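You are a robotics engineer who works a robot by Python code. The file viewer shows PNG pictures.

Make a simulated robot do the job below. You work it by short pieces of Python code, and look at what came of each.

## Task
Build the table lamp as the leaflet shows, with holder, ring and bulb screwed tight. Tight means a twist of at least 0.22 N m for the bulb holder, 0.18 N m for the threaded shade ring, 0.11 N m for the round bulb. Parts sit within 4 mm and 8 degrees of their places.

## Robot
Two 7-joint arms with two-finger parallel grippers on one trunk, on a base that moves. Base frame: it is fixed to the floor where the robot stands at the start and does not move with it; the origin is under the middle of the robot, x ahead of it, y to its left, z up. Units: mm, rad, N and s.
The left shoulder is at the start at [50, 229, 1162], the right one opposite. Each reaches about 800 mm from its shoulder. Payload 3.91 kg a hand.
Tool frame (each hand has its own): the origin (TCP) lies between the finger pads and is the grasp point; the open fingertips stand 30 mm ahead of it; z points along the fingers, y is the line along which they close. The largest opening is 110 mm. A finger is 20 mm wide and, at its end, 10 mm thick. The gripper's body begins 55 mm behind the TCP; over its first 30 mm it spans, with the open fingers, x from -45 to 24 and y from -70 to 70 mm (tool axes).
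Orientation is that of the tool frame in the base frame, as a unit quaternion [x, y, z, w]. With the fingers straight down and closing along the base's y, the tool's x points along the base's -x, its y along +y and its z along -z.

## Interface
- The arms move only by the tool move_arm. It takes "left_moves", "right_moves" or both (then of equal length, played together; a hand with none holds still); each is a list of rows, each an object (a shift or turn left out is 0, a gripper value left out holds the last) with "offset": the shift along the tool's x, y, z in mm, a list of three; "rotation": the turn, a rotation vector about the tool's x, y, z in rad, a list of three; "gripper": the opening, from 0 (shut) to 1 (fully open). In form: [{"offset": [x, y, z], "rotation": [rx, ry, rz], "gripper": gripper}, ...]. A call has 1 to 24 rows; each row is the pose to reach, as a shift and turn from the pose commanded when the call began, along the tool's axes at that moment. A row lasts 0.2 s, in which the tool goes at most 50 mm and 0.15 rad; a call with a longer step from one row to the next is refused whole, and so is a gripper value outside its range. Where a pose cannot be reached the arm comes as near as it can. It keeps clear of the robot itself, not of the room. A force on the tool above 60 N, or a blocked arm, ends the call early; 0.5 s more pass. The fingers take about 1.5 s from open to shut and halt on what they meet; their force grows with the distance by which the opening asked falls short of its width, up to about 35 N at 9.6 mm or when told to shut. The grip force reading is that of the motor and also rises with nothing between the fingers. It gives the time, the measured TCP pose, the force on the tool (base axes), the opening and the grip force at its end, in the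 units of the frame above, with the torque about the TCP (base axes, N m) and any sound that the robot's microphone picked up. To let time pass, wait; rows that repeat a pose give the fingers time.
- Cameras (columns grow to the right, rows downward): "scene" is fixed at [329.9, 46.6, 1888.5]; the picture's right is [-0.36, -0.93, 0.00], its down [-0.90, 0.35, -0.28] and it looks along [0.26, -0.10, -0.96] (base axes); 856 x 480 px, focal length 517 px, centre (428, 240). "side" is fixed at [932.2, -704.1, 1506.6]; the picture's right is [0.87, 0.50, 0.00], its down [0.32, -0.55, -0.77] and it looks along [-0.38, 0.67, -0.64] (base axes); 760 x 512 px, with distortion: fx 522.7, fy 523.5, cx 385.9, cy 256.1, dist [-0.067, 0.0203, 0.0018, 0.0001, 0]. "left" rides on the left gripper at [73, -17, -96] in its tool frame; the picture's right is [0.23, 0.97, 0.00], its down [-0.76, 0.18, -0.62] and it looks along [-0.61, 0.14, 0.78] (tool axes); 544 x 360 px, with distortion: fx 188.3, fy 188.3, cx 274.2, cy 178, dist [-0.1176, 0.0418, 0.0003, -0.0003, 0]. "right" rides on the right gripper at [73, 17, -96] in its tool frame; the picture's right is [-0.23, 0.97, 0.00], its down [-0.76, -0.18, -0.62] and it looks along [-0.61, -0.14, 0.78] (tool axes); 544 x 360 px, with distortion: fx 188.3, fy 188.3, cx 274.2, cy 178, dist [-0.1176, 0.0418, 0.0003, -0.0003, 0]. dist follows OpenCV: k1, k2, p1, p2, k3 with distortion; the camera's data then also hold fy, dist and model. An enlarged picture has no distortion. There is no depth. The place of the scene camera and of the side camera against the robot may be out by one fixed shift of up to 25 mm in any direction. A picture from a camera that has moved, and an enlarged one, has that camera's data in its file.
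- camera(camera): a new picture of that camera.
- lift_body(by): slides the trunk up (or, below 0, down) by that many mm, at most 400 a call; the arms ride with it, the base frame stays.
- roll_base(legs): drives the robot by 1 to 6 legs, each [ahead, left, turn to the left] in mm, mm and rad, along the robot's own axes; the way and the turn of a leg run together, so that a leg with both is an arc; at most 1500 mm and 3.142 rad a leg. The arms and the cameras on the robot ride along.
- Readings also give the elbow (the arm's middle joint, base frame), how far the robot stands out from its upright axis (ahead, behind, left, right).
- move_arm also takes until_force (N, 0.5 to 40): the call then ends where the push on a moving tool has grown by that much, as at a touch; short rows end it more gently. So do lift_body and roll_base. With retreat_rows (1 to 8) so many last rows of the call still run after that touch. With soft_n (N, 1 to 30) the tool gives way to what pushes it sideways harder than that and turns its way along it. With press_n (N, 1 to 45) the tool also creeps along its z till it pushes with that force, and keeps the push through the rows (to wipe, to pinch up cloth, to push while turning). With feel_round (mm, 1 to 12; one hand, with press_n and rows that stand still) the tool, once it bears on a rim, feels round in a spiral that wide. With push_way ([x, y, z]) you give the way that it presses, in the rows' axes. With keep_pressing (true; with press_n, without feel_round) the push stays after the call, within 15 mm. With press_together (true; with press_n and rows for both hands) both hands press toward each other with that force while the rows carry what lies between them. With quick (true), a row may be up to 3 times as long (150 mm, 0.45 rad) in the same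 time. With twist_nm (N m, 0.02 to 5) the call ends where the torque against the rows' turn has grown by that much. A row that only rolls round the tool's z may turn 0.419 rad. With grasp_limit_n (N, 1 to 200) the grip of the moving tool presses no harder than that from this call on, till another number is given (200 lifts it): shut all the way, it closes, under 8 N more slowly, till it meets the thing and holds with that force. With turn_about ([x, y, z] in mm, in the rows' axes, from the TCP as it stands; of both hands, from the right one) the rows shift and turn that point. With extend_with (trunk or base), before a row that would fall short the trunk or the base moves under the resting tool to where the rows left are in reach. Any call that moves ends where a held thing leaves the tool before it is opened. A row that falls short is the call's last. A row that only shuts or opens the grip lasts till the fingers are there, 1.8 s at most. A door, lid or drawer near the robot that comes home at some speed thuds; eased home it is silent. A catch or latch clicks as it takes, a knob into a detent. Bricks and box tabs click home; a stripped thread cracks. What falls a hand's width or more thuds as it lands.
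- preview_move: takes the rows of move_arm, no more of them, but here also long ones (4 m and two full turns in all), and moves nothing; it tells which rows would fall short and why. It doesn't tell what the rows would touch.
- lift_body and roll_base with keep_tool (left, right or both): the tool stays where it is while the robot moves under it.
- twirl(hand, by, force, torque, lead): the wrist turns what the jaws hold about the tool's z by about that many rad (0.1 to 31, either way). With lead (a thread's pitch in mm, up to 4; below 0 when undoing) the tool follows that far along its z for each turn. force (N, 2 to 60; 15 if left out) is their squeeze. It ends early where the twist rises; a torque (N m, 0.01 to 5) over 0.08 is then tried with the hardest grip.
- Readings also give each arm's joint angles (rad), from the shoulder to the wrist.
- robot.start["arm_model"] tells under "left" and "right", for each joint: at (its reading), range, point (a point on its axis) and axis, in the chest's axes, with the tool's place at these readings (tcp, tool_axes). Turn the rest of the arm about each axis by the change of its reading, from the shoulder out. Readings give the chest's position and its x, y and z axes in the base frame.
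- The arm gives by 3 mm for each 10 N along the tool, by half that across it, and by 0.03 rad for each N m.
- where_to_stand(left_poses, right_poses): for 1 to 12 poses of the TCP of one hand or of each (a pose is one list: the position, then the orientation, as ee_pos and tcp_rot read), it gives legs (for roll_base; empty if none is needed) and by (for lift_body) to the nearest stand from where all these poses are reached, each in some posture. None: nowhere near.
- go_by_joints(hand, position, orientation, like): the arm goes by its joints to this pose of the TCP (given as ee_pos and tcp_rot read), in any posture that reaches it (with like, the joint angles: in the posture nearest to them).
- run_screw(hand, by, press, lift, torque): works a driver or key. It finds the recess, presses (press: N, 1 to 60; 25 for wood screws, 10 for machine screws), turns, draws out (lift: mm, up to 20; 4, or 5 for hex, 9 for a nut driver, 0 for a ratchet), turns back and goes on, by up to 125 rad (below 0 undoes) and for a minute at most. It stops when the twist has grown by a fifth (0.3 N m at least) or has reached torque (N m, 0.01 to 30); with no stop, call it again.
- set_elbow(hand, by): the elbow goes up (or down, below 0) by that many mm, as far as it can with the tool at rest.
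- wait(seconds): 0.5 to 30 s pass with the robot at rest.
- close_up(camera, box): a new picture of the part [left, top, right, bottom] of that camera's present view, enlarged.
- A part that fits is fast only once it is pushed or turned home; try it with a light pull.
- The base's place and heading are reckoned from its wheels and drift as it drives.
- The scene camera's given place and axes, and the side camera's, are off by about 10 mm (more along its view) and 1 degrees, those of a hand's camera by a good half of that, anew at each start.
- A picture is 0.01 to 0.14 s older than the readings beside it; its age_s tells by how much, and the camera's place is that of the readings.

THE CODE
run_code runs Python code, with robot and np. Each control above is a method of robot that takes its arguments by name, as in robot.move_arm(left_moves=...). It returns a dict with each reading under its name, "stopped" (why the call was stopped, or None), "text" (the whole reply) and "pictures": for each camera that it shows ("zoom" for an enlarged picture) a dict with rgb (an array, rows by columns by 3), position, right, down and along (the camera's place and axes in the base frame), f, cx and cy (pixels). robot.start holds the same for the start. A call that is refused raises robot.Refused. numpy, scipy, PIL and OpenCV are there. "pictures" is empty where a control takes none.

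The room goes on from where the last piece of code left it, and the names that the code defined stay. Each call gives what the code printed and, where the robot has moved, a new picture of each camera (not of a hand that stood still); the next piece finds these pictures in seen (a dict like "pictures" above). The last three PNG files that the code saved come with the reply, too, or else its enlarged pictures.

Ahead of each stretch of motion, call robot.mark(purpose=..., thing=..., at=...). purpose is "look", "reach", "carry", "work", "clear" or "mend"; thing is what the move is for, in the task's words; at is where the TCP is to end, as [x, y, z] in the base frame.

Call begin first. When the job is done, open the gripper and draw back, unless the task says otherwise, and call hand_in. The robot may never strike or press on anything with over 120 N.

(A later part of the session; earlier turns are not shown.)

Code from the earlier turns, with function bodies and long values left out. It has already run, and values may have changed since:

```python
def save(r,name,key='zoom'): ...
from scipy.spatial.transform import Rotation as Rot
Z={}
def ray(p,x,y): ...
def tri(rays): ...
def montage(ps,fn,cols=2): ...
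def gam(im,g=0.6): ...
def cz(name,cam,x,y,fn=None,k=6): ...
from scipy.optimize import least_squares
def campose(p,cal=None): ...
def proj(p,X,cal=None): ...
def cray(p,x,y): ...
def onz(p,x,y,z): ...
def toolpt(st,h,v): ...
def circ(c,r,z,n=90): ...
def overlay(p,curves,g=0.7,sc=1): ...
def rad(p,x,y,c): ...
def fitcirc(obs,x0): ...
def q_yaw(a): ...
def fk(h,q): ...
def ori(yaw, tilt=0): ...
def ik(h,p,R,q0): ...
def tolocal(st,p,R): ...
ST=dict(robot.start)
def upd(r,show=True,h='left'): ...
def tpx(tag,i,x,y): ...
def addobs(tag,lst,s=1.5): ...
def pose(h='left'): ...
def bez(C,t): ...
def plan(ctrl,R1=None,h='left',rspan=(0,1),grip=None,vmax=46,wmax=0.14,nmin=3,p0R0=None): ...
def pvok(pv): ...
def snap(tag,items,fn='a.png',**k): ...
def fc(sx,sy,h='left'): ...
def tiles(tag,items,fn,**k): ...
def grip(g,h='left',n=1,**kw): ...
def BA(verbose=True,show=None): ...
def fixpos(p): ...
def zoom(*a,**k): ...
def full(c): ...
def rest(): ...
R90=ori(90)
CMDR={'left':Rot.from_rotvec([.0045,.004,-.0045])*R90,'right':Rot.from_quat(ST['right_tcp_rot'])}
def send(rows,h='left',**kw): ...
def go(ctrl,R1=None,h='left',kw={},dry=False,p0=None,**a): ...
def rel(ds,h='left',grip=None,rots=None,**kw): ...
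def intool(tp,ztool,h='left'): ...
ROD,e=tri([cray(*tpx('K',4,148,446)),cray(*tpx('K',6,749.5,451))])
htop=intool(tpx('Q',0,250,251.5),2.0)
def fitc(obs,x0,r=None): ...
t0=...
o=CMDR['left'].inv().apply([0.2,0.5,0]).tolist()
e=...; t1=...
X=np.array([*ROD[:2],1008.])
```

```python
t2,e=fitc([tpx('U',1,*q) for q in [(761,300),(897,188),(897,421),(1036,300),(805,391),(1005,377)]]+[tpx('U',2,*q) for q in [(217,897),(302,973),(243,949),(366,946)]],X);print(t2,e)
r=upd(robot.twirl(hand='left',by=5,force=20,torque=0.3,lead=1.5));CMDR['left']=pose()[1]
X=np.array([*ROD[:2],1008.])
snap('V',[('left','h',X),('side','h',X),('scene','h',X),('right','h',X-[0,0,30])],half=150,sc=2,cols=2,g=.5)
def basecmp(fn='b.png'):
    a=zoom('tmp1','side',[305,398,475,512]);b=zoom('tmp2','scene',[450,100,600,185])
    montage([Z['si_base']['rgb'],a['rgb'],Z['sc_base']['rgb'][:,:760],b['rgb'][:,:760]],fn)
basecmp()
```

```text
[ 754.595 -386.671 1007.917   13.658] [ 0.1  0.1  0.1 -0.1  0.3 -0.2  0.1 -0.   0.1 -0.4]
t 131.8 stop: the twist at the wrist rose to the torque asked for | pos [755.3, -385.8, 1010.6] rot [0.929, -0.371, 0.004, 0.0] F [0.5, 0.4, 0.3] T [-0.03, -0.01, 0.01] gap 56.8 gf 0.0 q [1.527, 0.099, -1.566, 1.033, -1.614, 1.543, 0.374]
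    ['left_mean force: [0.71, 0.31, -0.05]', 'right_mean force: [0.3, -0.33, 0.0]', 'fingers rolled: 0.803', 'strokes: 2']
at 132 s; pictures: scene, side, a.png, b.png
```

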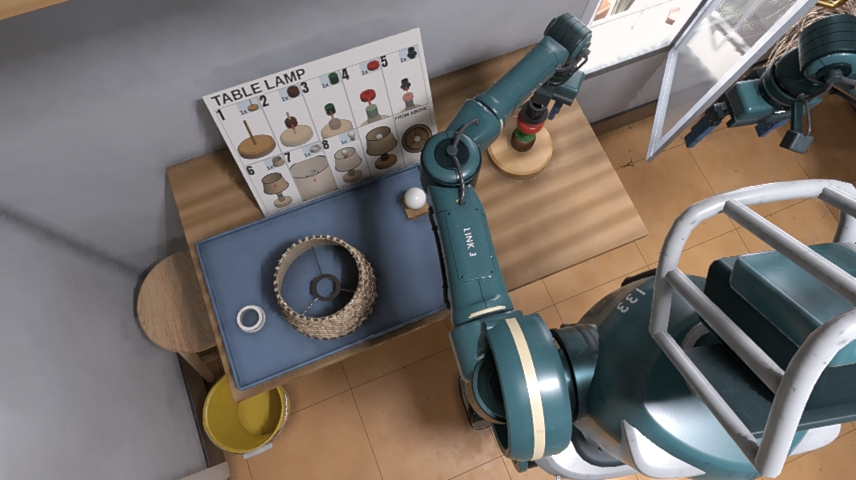

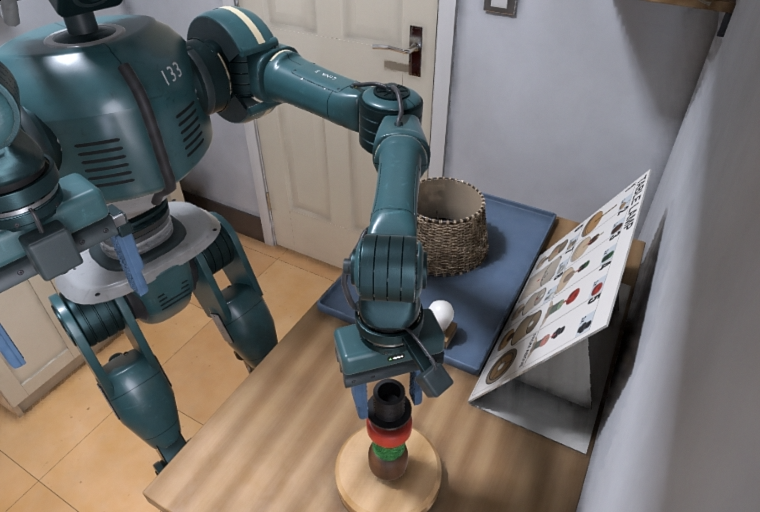

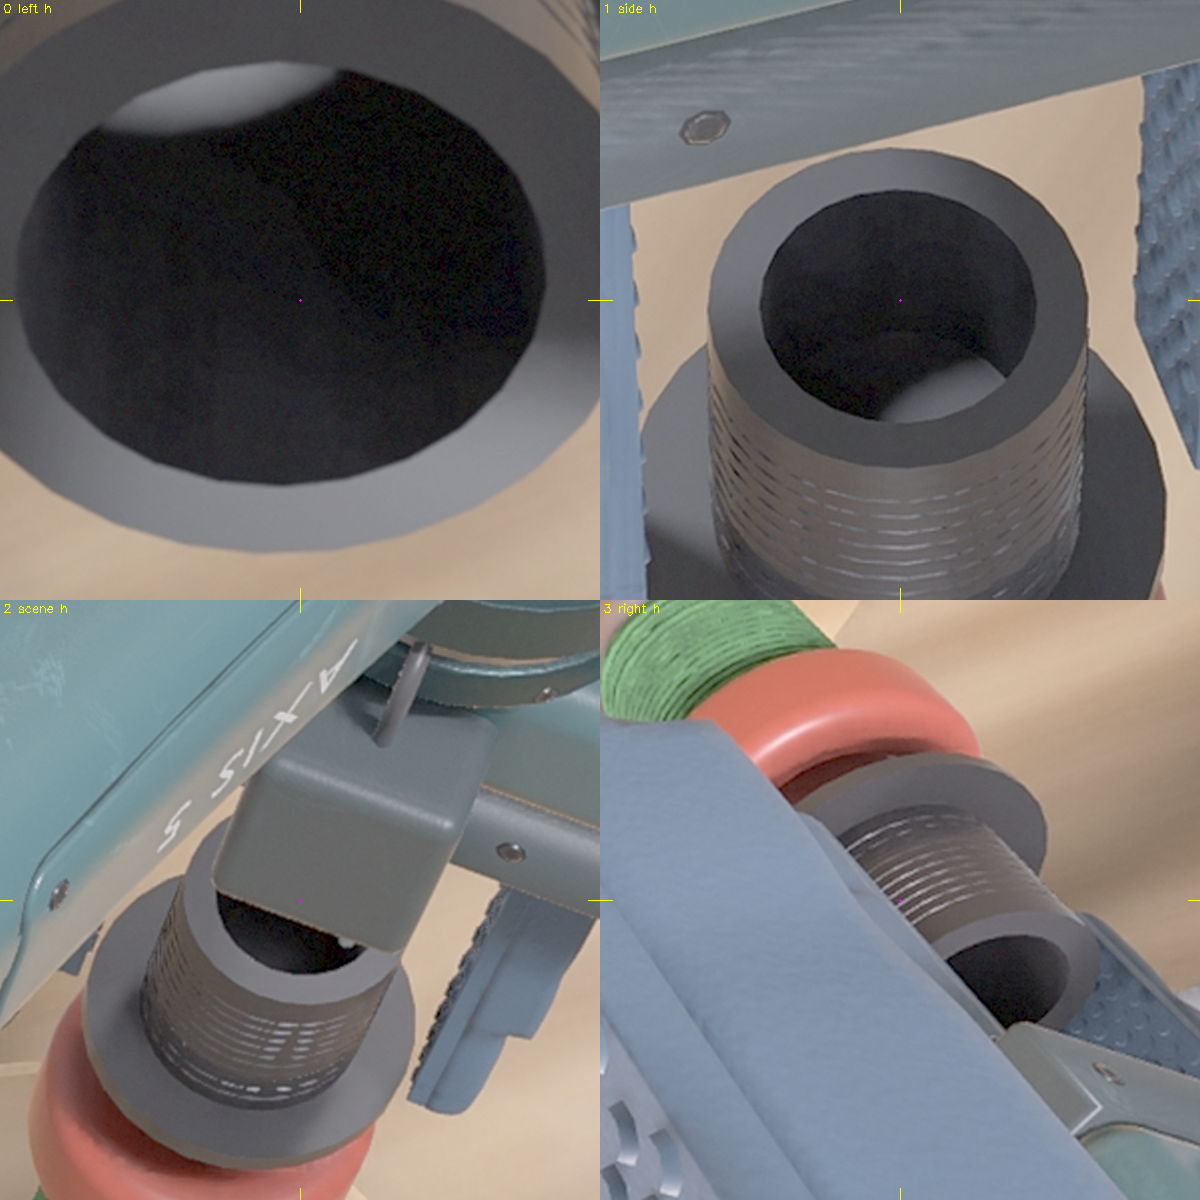

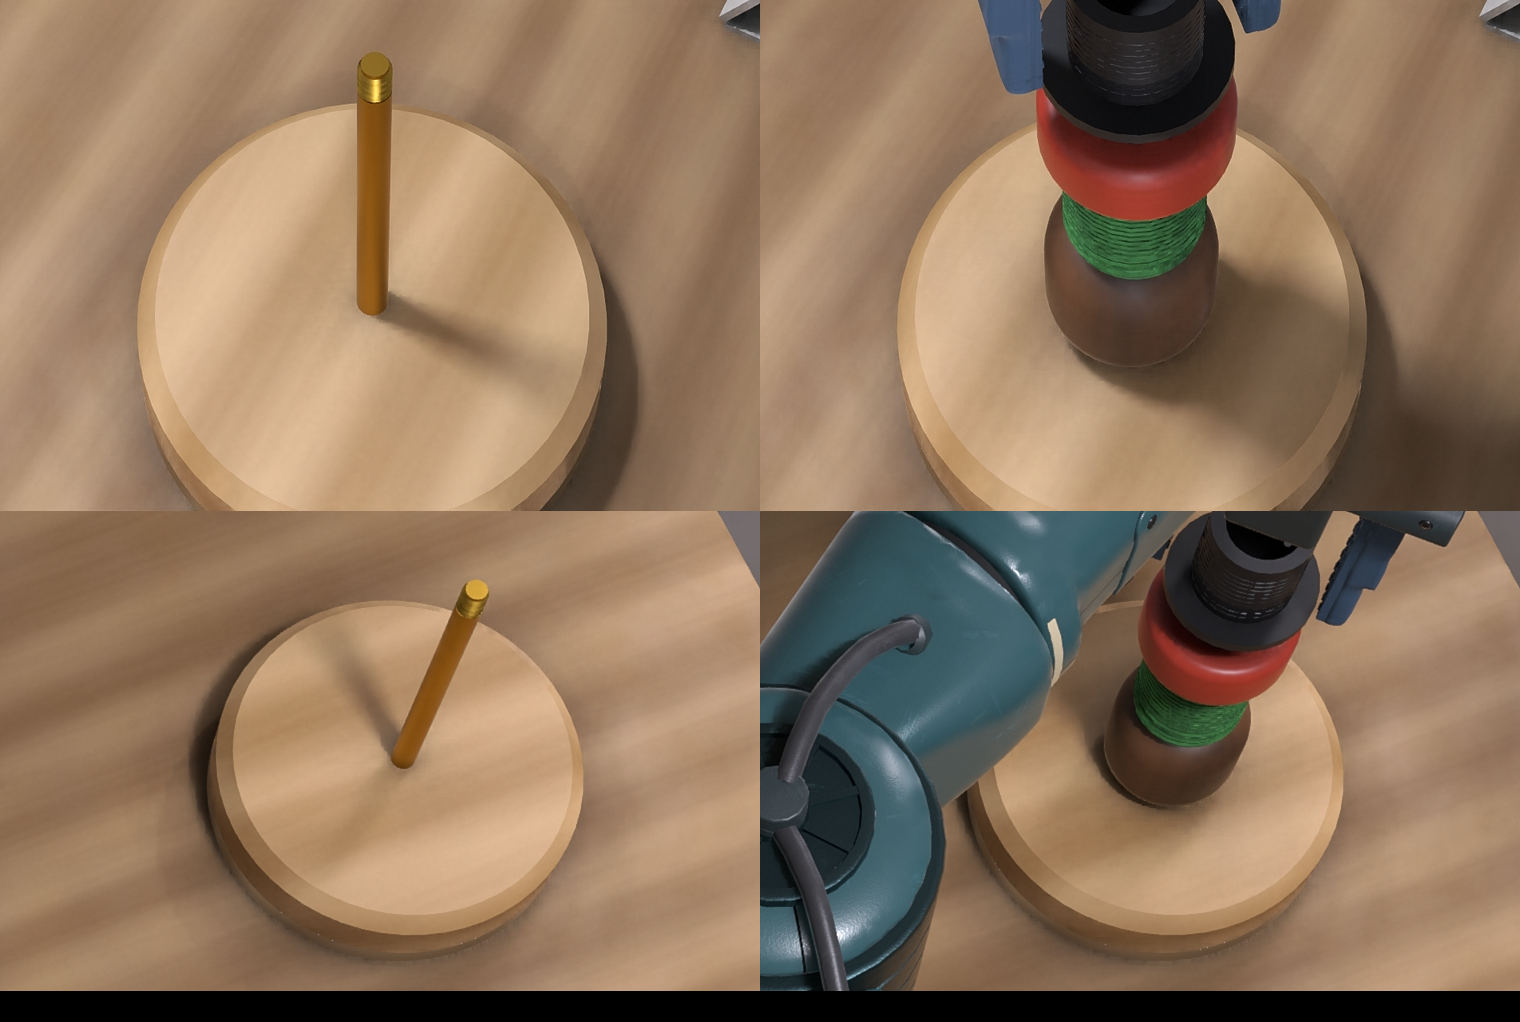

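```python
HOLD=np.array([754.6,-386.65,1007.7])
top=fitcirc([('sc_sh',*q) for q in [(310,215),(335,133),(395,73),(478,47),(560,60),(625,115),(652,190),(640,262),(585,340),(500,377),(415,368),(345,320)]]+[('si_sh',*q) for q in [(165,140),(200,87),(320,57),(420,76),(497,150),(362,242),(245,226),(185,188)]],[620,150,920,80]);print('top',top)
bot=fitcirc([('sc_sh',*q) for q in [(716,235),(712,300),(665,388),(575,446),(510,456),(445,443)]]+[('si_sh',*q) for q in [(140,398),(205,447),(280,467),(350,472),(420,458),(480,425),(510,382)]],[620,150,810,100]);print('bot',bot)
for z in (832,835,838): print(z,onz('sc_shc',436,242,z),[round(np.linalg.norm(onz('sc_shc',*q,z)-onz('sc_shc',436,242,z)),1) for q in [(377,242),(495,242),(351,242),(521,242)]])
print('spokes',[np.degrees(np.arctan2(*(onz('sc_shc',*q,835)-onz('sc_shc',436,242,835))[[1,0]])).round(1) for q in [(352,0),(612,267),(292,410)]])
SC=top[0]
zoom('t1','scene',[205,225,405,345]);zoom('t2','side',[370,165,540,285])
cv=[circ(SC,SC[3],SC[2]),circ(bot[0],bot[0][3],bot[0][2]),circ(SC,20,835)]
montage([overlay('t1',cv),overlay('t2',cv)],'a.png')
sl=np.arctan2(bot[0][3]-SC[3],SC[2]-bot[0][2]);print(np.degrees(sl))
Rs=Rot.from_euler('y',sl)*R90
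rim=np.array([SC[0]-SC[3],SC[1],SC[2]]);ts=rim+Rs.apply([0,0,8]);pre=ts-Rs.apply([0,0,58]);print(ts,pre)
p,R=pose()
ctrl=[p+[0,0,85],p+[-60,120,70],pre+[30,-80,75],pre-Rs.apply([0,0,45]),pre]
go(ctrl,Rs,rspan=(.12,.85),grip=40/110,dry=True)
```

```text
top (array([596.472, 128.46 , 930.256,  80.372]), array([ 0.1,  0.2,  0.1, -0.3,  0.3, -0.1,  0.1, -0.7,  0.3,  0.2, -0.4,
       -0. , -0.3, -0.3,  0.4,  0.2, -0.5, -0.4,  0.8,  0.3]))
bot (array([596.062, 128.24 , 810.669, 103.18 ]), array([-0.2,  0.2,  0.4,  0.3,  0.2, -0.5, -0.9,  0.6, -0.7,  0.5, -0. ,
       -0. ,  0.1]))
832 [596.711 129.078 832.   ] [20.3, 20.3, 29.2, 29.3]
835 [595.972 128.825 835.   ] [20.2, 20.2, 29.1, 29.2]
838 [595.232 128.572 838.   ] [20.2, 20.2, 29.0, 29.1]
spokes [0.2, -119.2, 120.7]
10.797917973823038
[514.601 128.46  922.398] [525.467 128.46  979.371]
15 [[ 754. -383. 1029.]
 [ 741. -357. 1055.]
 [ 722. -317. 1066.]
 [ 703. -275. 1069.]
 [ 684. -233. 1069.]
 [ 665. -191. 1067.]
 [ 647. -149. 1064.]
 [ 629. -107. 1059.]
 [ 610.  -66. 1054.]
 [ 592.  -24. 1047.]
 [ 575.   18. 1039.]
 [ 558.   59. 1029.]
 [ 541.   99. 1014.]
 [ 529.  125.  993.]
 [ 525.  128.  979.]] every row is in reach
at 132 s; pictures: scene, side, a.png
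```

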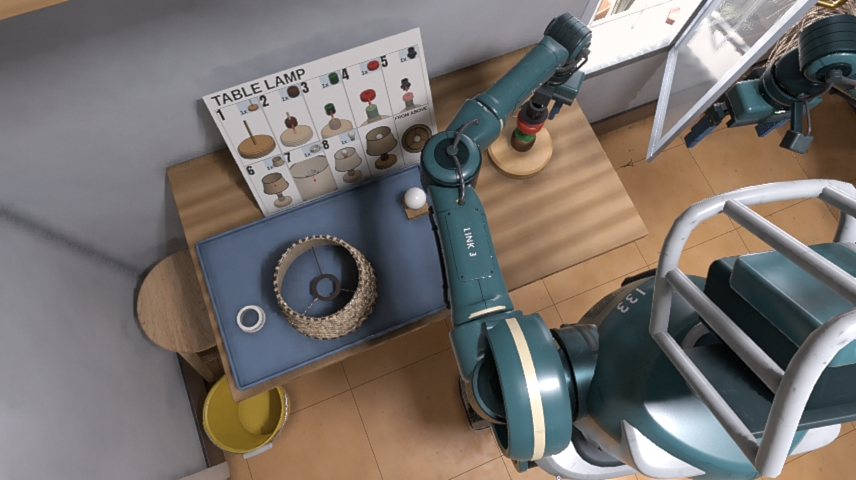

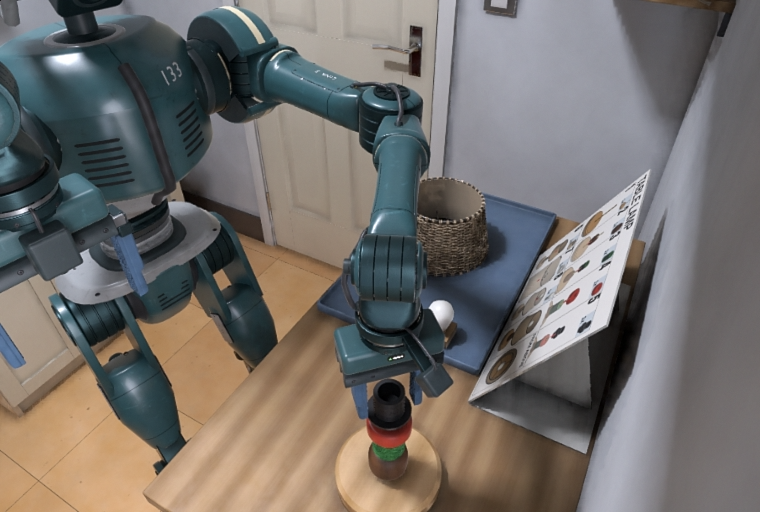

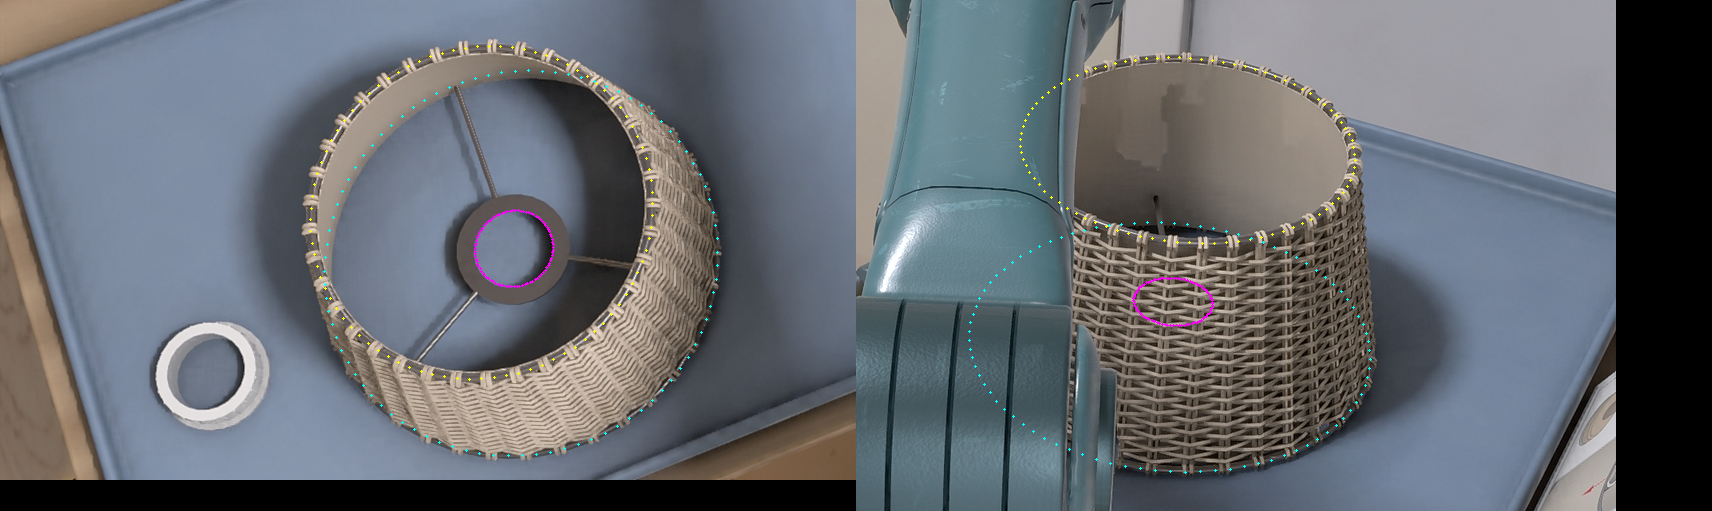

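```python
_plan=plan
def plan(*a,gfrom=0,**k):
    rows,PP=_plan(*a,**k)
    for r in rows[:gfrom]: r.pop('gripper',None)
    return rows,PP
ts=ts+[0.5,0,0];pre=ts-Rs.apply([0,0,58])
robot.mark(purpose='reach',thing='lamp shade',at=ts.round().tolist())
ctrl=[p+[0,0,60],p+[0,0,85],p+[-70,150,60],pre+[30,-80,75],pre-Rs.apply([0,0,45]),pre]
print(np.round(plan(ctrl,Rs,rspan=(.12,.85))[1]))
go(ctrl,Rs,rspan=(.12,.85),grip=32/110,gfrom=3)
zoom('W1','left',[60,30,400,255]);zoom('W2','side',[370,150,540,270])
montage([overlay('W1',cv,sc=1.5),overlay('W2',cv+[np.array([fc(1,1),fc(1,-1),fc(-1,1)])])],'a.png')
snap('W',[('left','spider',np.array([596.3,128.8,834])),('side','f',fc(1,1)),('side','f',fc(1,-1))],'b.png',half=200,sc=1,cols=3)
```

```text
[[ 755. -385. 1028.]
 [ 747. -369. 1059.]
 [ 730. -331. 1070.]
 [ 712. -291. 1072.]
 [ 694. -252. 1071.]
 [ 676. -212. 1068.]
 [ 659. -173. 1065.]
 [ 641. -133. 1061.]
 [ 624.  -94. 1056.]
 [ 607.  -54. 1051.]
 [ 590.  -15. 1044.]
 [ 573.   25. 1037.]
 [ 556.   64. 1027.]
 [ 540.  101. 1012.]
 [ 529.  125.  992.]
 [ 526.  128.  979.]]
t 135.4 stop: None | pos [522.2, 126.5, 976.7] rot [0.705, -0.703, -0.065, 0.064] F [0.8, -0.3, -0.1] T [0.0, 0.0, 0.0] gap 32.6 gf 0.1 q [1.372, 1.883, -1.614, 2.135, -1.566, 1.504, -1.124]
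    ["left joints allow a turn about the tool's z of: [1.745, -4.014]"]
   err [-3.8 -2.  -2.7] [ 0.002 -0.006  0.003]
at 135 s; pictures: scene, left, side, a.png, b.png
```

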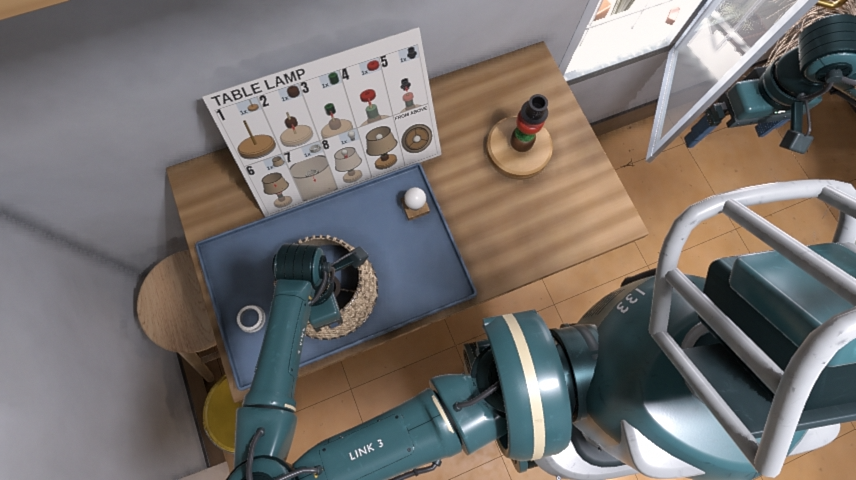

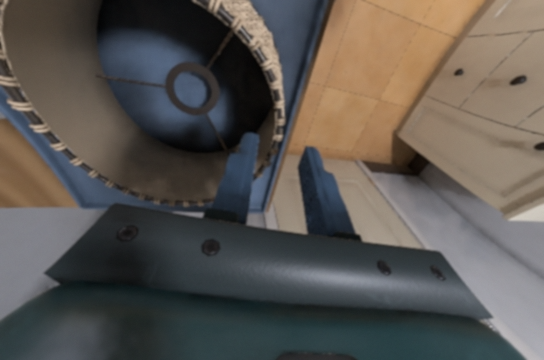

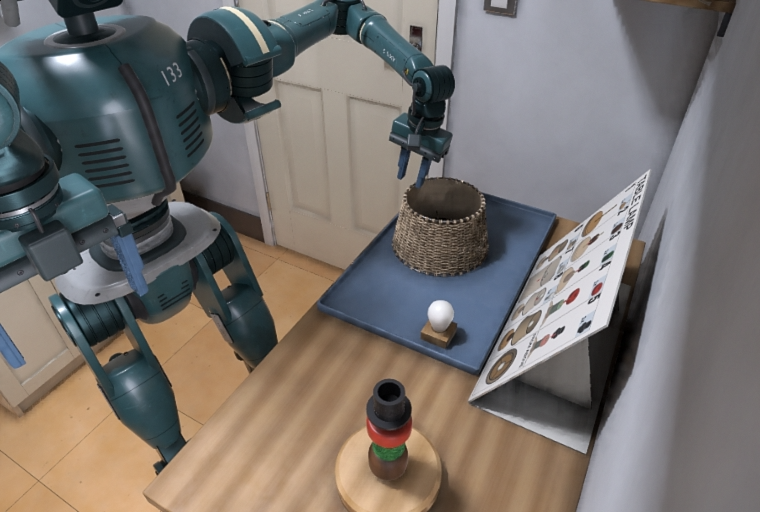

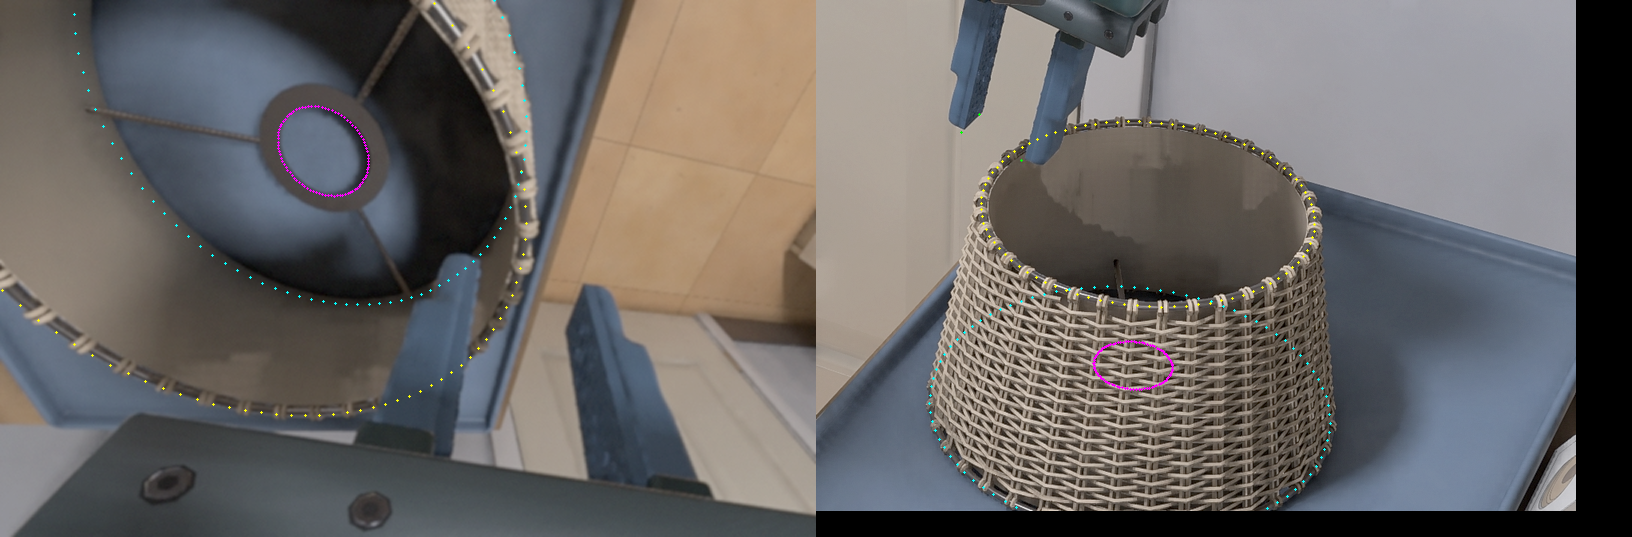

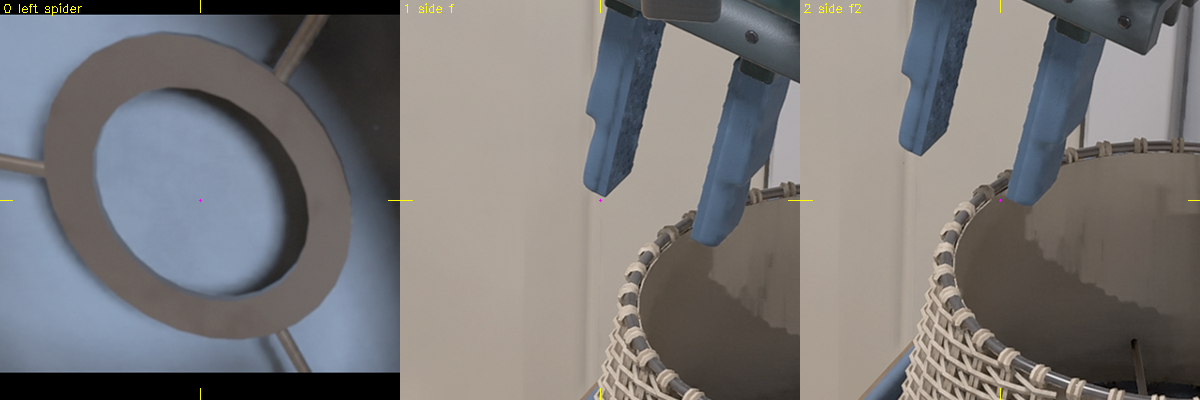

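```python
CMDR['left']=Rot.from_rotvec([-0.001,-0.003,0.003])*CMDR['left']
go([ts-Rs.apply([0,0,38]),ts],Rs,p0=[523.4,128.2,977.2],vmax=26,grip=24/110)
assert np.linalg.norm(ST['left_force'])<3
grip(0,grasp_limit_n=25)
zoom('X1','left',[30,30,370,255]);zoom('X2','side',[370,150,540,270])
montage([overlay('X1',cv,sc=1.5),overlay('X2',cv+[np.array([fc(1,1),fc(1,-1),fc(-1,1)])])],'a.png')
snap('X',[('left','spider',np.array([596.3,128.8,834])),('side','f',fc(1,1)),('side','f',fc(1,-1))],'b.png',half=200,sc=1,cols=3)
```

```text
t 136.7 stop: None | pos [515.0, 126.8, 924.2] rot [-0.702, 0.707, 0.066, -0.063] F [0.0, 0.6, -0.6] T [0.02, 0.0, -0.01] gap 25.2 gf 0.1 q [1.281, 1.841, -1.735, 2.103, -1.651, 1.318, -1.119]
    ["left joints allow a turn about the tool's z of: [1.745, -4.014]"]
   err [-0.1 -1.7  1.8] [ 0.004 -0.006 -0.007]
t 138.1 stop: None | pos [514.8, 127.3, 924.3] rot [-0.704, 0.705, 0.067, -0.064] F [-1.1, -0.6, 0.1] T [0.2, -0.12, 0.06] gap 5.4 gf 20.9 q [1.279, 1.843, -1.731, 2.103, -1.651, 1.316, -1.115]
    ['left_mean force: [-0.08, 0.13, 0.28]', 'right_mean force: [0.06, -0.05, 0.13]', "left joints allow a turn about the tool's z of: [1.745, -4.014]"]
at 138 s; pictures: scene, left, side, a.png, b.png
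```

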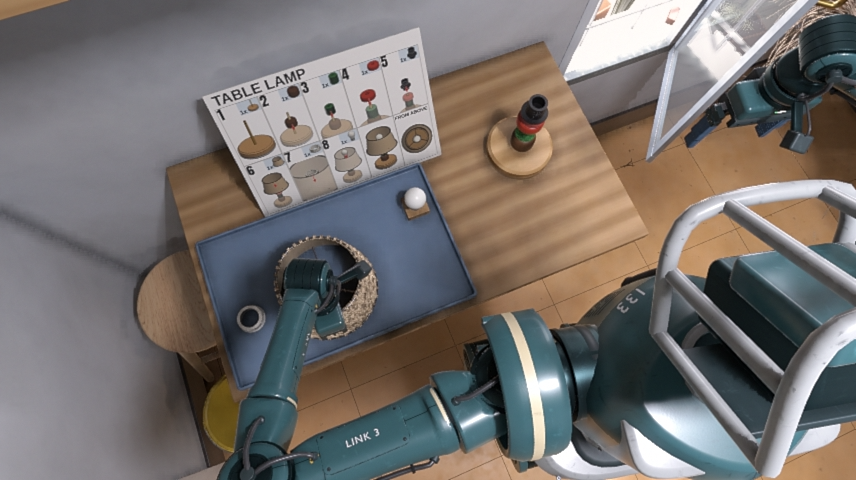

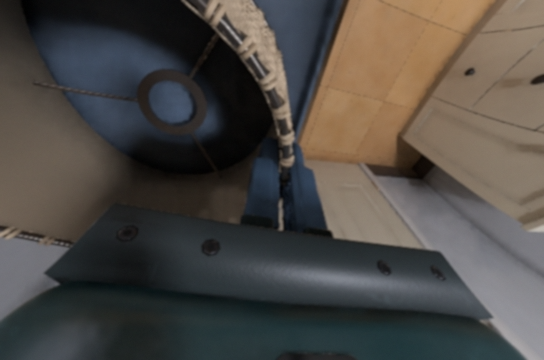

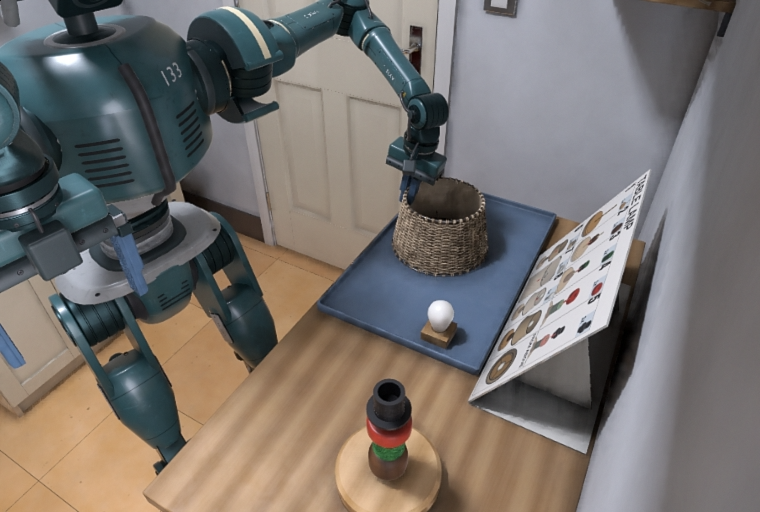

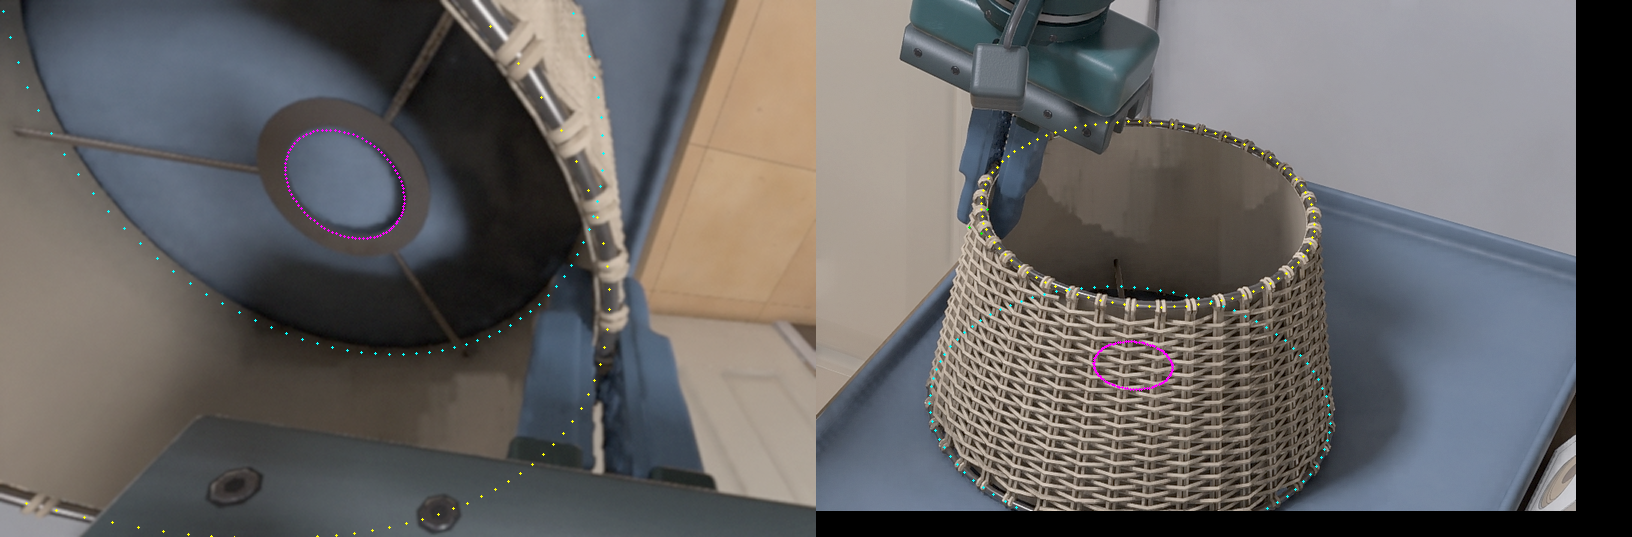

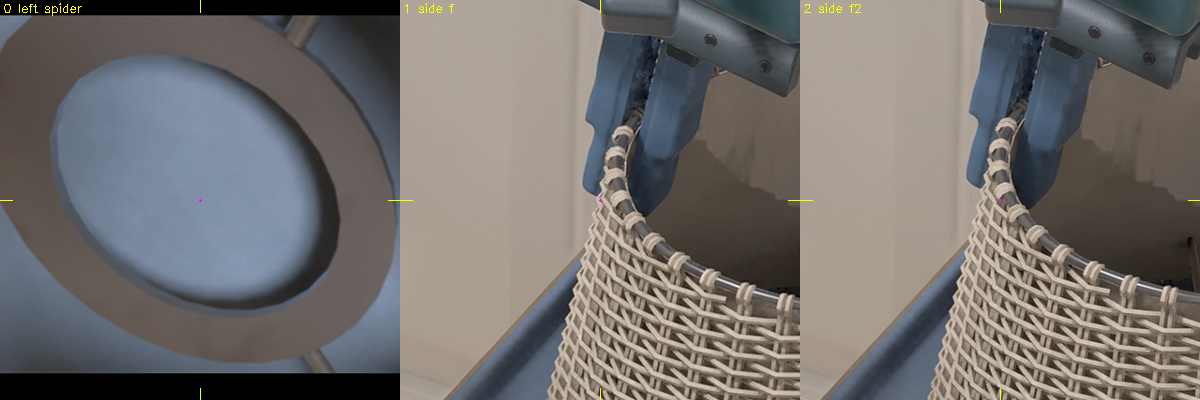

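```python
p,R=pose();p=np.array([515,127.8,924.])
CMDR['left']=Rot.concatenate([CMDR['left'],R]).mean();Rsc=CMDR['left']
tgt=np.array([HOLD[0]-81,HOLD[1]-0.8,1116.])
robot.mark(purpose='carry',thing='lamp shade',at=[674,-387,1068])
ctrl=[p+[0,0,130],p+[20,-30,240],[620,-200,1175],tgt+[0,0,65],tgt+[0,0,35],tgt]
print(np.round(plan(ctrl,Rsc,vmax=40)[1]))
go(ctrl,Rsc,vmax=40,p0=p)
p,R=pose();SPT=R.inv().apply([81,.8,-90]);C=p+[81,.8,-90]
def shadecv(C): return [circ(C,80.37,C[2]+96.2),circ(C,103.2,C[2]-23.3),circ(C,20.2,C[2])]
hcv=[circ(HOLD,18.75,HOLD[2]),circ(HOLD,13.6,HOLD[2])]
for n,c,b in [('Y1','left',[30,30,370,255]),('Y2','side',[295,270,495,470]),('Y3','scene',[470,10,650,160]),('Y4','right',[330,90,490,230])]:
    zoom(n,c,b);Z[n]['st']='Y'
montage([overlay('Y1',shadecv(C)+hcv,sc=1.5),overlay('Y2',shadecv(C)),overlay('Y3',shadecv(C)),overlay('Y4',shadecv(C),sc=1.5)],'a.png')
snap('Y',[('left','spider',C)],'b.png',half=220,sc=2,cols=1,g=.5)
```

```text
[[ 515.  127.  940.]
 [ 516.  124.  974.]
 [ 521.  114. 1012.]
 [ 527.   95. 1046.]
 [ 536.   69. 1074.]
 [ 547.   38. 1096.]
 [ 557.    4. 1113.]
 [ 568.  -31. 1127.]
 [ 580.  -68. 1138.]
 [ 591. -104. 1146.]
 [ 602. -142. 1153.]
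 [ 613. -179. 1158.]
 [ 624. -217. 1161.]
 [ 635. -255. 1163.]
 [ 646. -293. 1162.]
 [ 657. -331. 1159.]
 [ 668. -367. 1150.]
 [ 673. -387. 1129.]
 [ 674. -387. 1116.]]
t 142.6 stop: None | pos [672.6, -387.7, 1117.6] rot [-0.702, 0.706, 0.069, -0.067] F [0.1, -0.1, -1.5] T [-0.01, 0.17, 0.01] gap 5.4 gf 20.9 q [1.749, 0.145, -1.566, 1.225, -1.23, 1.714, -0.269]
    ["left joints allow a turn about the tool's z of: [2.618, -3.665]"]
   err [-1.  -0.2  1.6] [ 0.     0.006 -0.005]
at 143 s; pictures: scene, left, side, a.png, b.png
```

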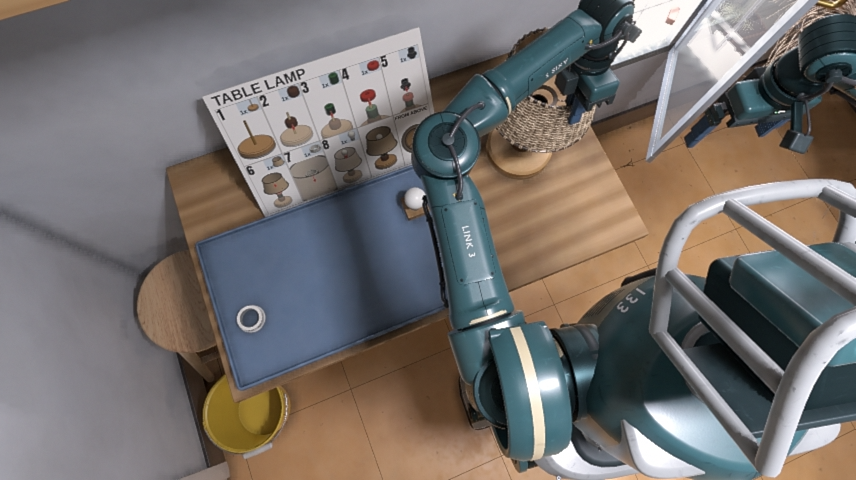

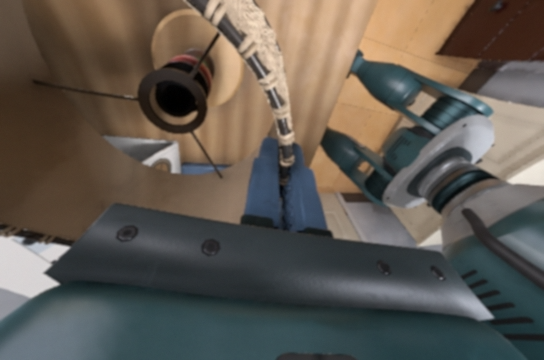

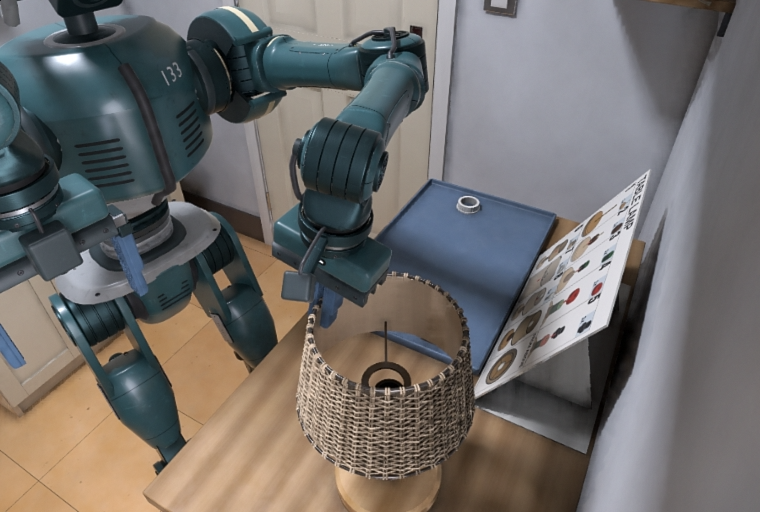

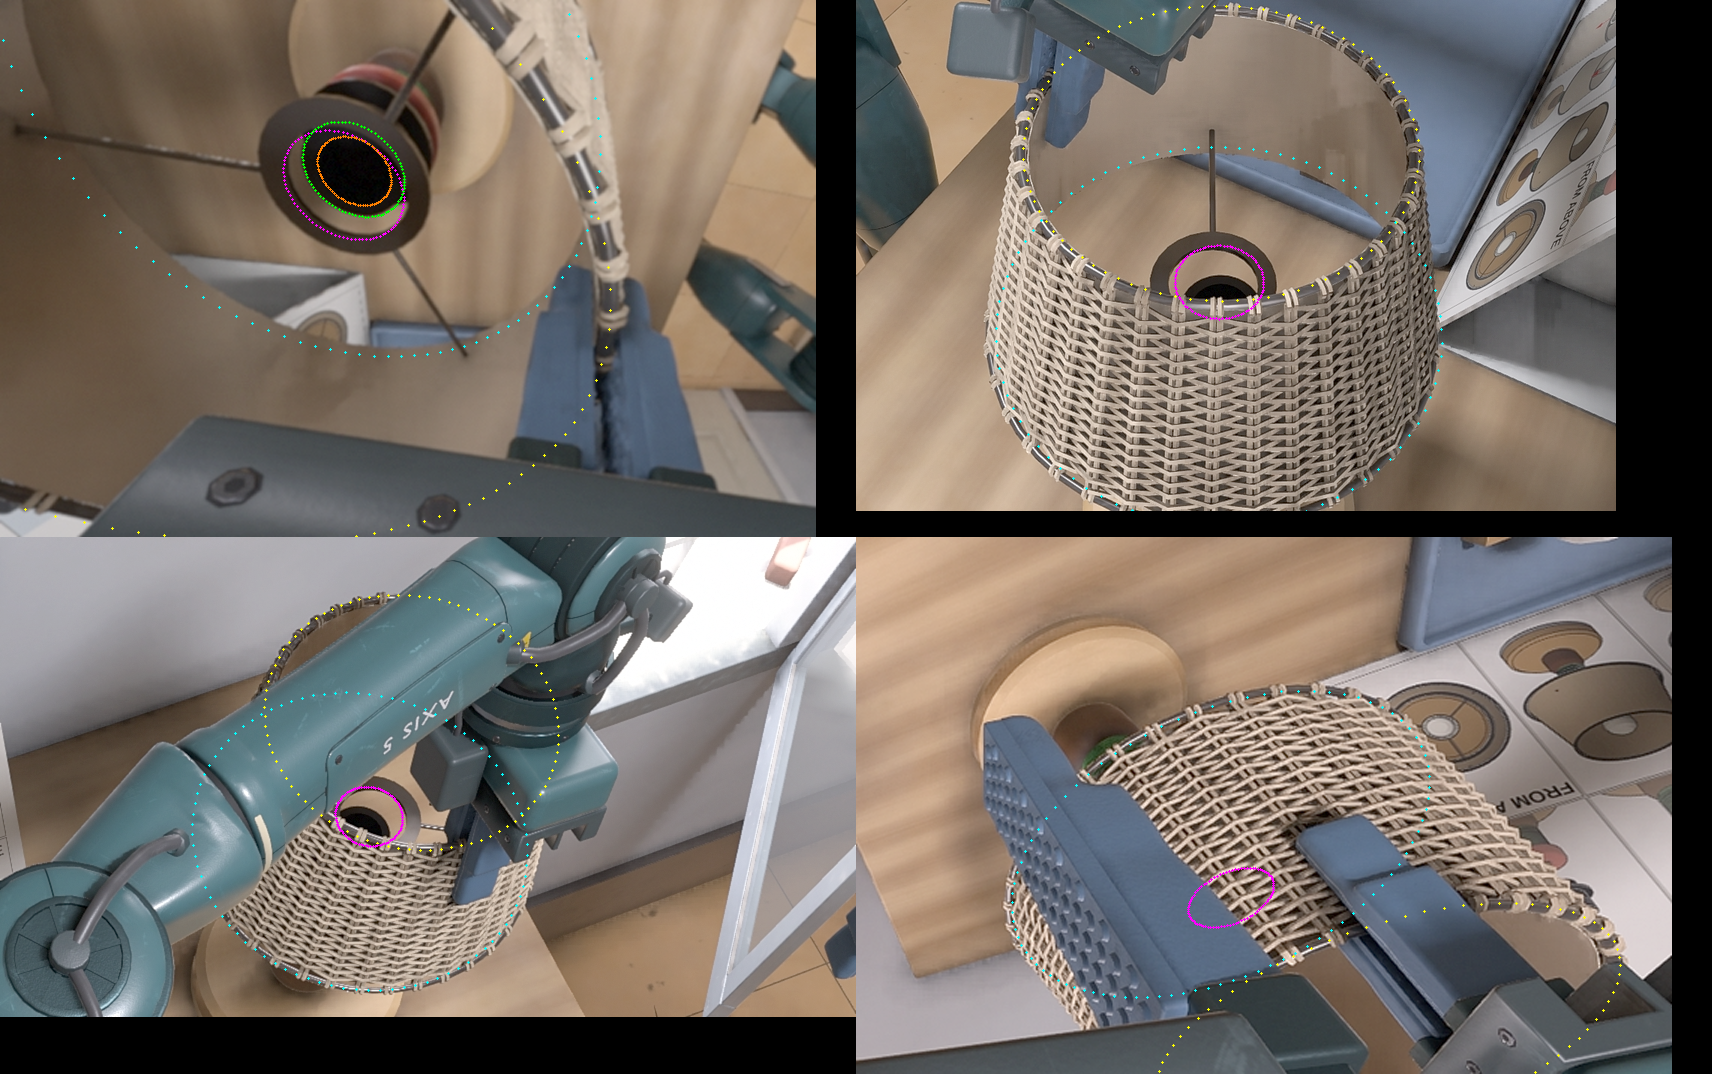

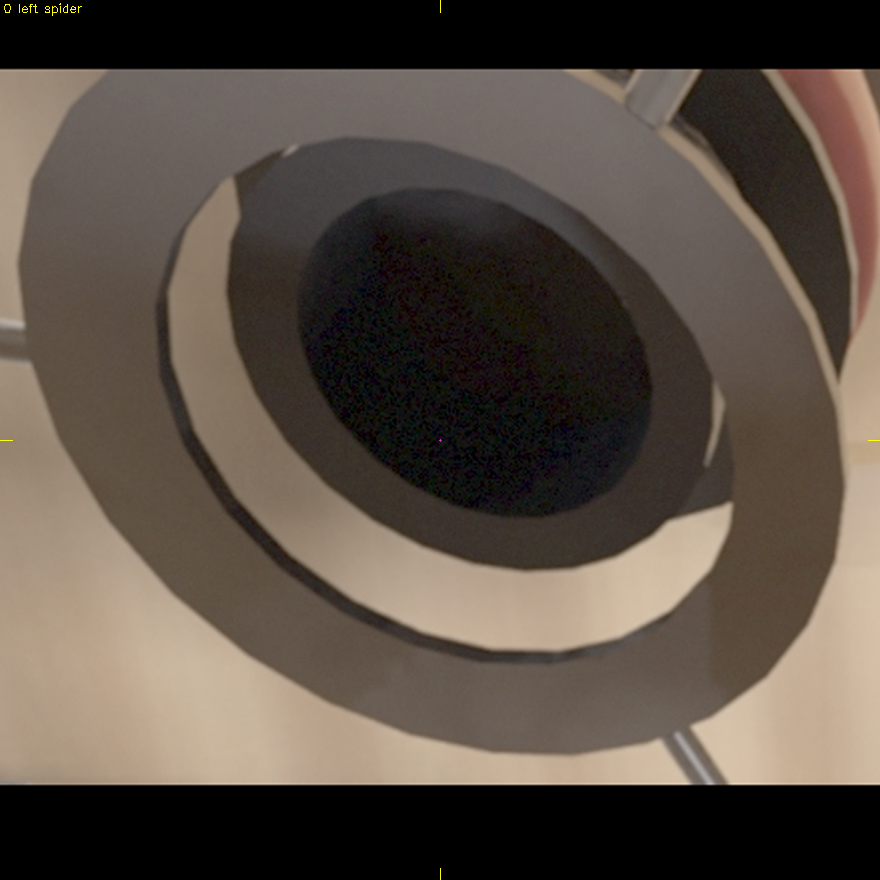

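```python
sp_l=[tpx('Y',0,*q) for q in [(156,310),(178,228),(235,176),(355,136),(490,168),(625,258),(718,390),(734,490),(700,585),(560,662),(430,648),(290,580),(180,450)]]
sp_s=[('Y2',x-856,y) for x,y in [(1169,282),(1181,258),(1213,247),(1245,258),(1257,284)]]
sp_c=[('Y3',x,y-537) for x,y in [(367,790),(393,798),(405,820),(343,800)]]
a,e=fitc(sp_l+sp_s+sp_c,C);print('spider',a,e)
ho_l=[tpx('Y',0,*q) for q in [(299,310),(320,238),(425,188),(550,228),(630,315),(652,400),(610,490),(520,517),(420,487),(335,408)]]
def fitz(obs,z,x0):
    s=least_squares(lambda x:[np.linalg.norm(onz(n,u,v,z)[:2]-x[:2])-x[2] for n,u,v in obs],[x0[0],x0[1],15]);return s.x,np.round(s.fun,1)
b,e=fitz(ho_l,HOLD[2],HOLD);print('holder in left',b,e)
c,e=fitz(sp_l,a[2],C);print('spider in left',c,e)
print(HOLD[:2]-a[:2],b[:2]-c[:2],fitz(sp_s,a[2],C)[0],fitz(sp_c,a[2],C)[0])
```

```text
spider [ 752.074 -388.185 1026.978   20.234] [ 0.5  0.7  0.3  0.4 -0.3 -0.6 -0.2 -0.  -0.1 -0.  -0.1  0.5  0.9  0.6
  0.6 -0.1 -0.5 -1.  -1.1 -0.6 -0.1  0.2]
holder in left [ 754.778 -386.552   13.652] [ 0.1  0.1 -0.  -0.1 -0.  -0.   0.1  0.1 -0.1 -0.1]
spider in left [ 752.538 -388.128   20.365] [-0.1  0.2 -0.1  0.2 -0.3 -0.4  0.2  0.3  0.2 -0.1 -0.4  0.   0.3]
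[2.526 1.535] [2.24  1.577] [ 751.311 -388.384   20.067] [ 750.948 -387.186   20.765]
at 143 s; pictures: none, as the robot has not moved
```

```python
dx,dy=2.3,1.5
rel([[dx,dy,-z] for z in (4,12,16,19,22,34,44,48,50,52,54)],until_force=3.5)
C=toolpt(ST,'left',SPT);print(C)
for n,c,b in [('Y1','left',[30,30,370,255]),('Y2','side',[295,290,495,490]),('Y3','scene',[460,20,640,170]),('Y4','right',[320,80,480,220])]:
    zoom(n,c,b);Z[n]['st']='Y'
C0=np.array([HOLD[0],HOLD[1],977.])
montage([overlay('Y1',shadecv(C0)+hcv,sc=1.5),overlay('Y2',shadecv(C0)),overlay('Y3',shadecv(C0)),overlay('Y4',shadecv(C0),sc=1.5)],'a.png')
snap('Y5',[('left','spider',C)],'b.png',half=220,sc=2,cols=1,g=.5)
```

```text
t 145.3 stop: stopped in row 8 (left hand): the force on the tool changed by as much as was asked; the commanded pose now lies on the row's line, as far along as the tool got | pos [678.1, -384.7, 1075.1] rot [-0.702, 0.706, 0.069, -0.067] F [0.6, 0.1, -2.3] T [0.01, 0.14, 0.01] gap 5.4 gf 20.4 q [1.681, 0.159, -1.6, 1.243, -1.281, 1.649, -0.284]
    ["left joints allow a turn about the tool's z of: [2.618, -3.665]", "stopped in row 8 (left hand): the force on the tool changed by as much as was asked; the commanded pose now lies on the row's line, as far along as the tool got"]
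[ 759.1 -383.9  985.1]
at 145 s; pictures: scene, left, side, a.png, b.png
```

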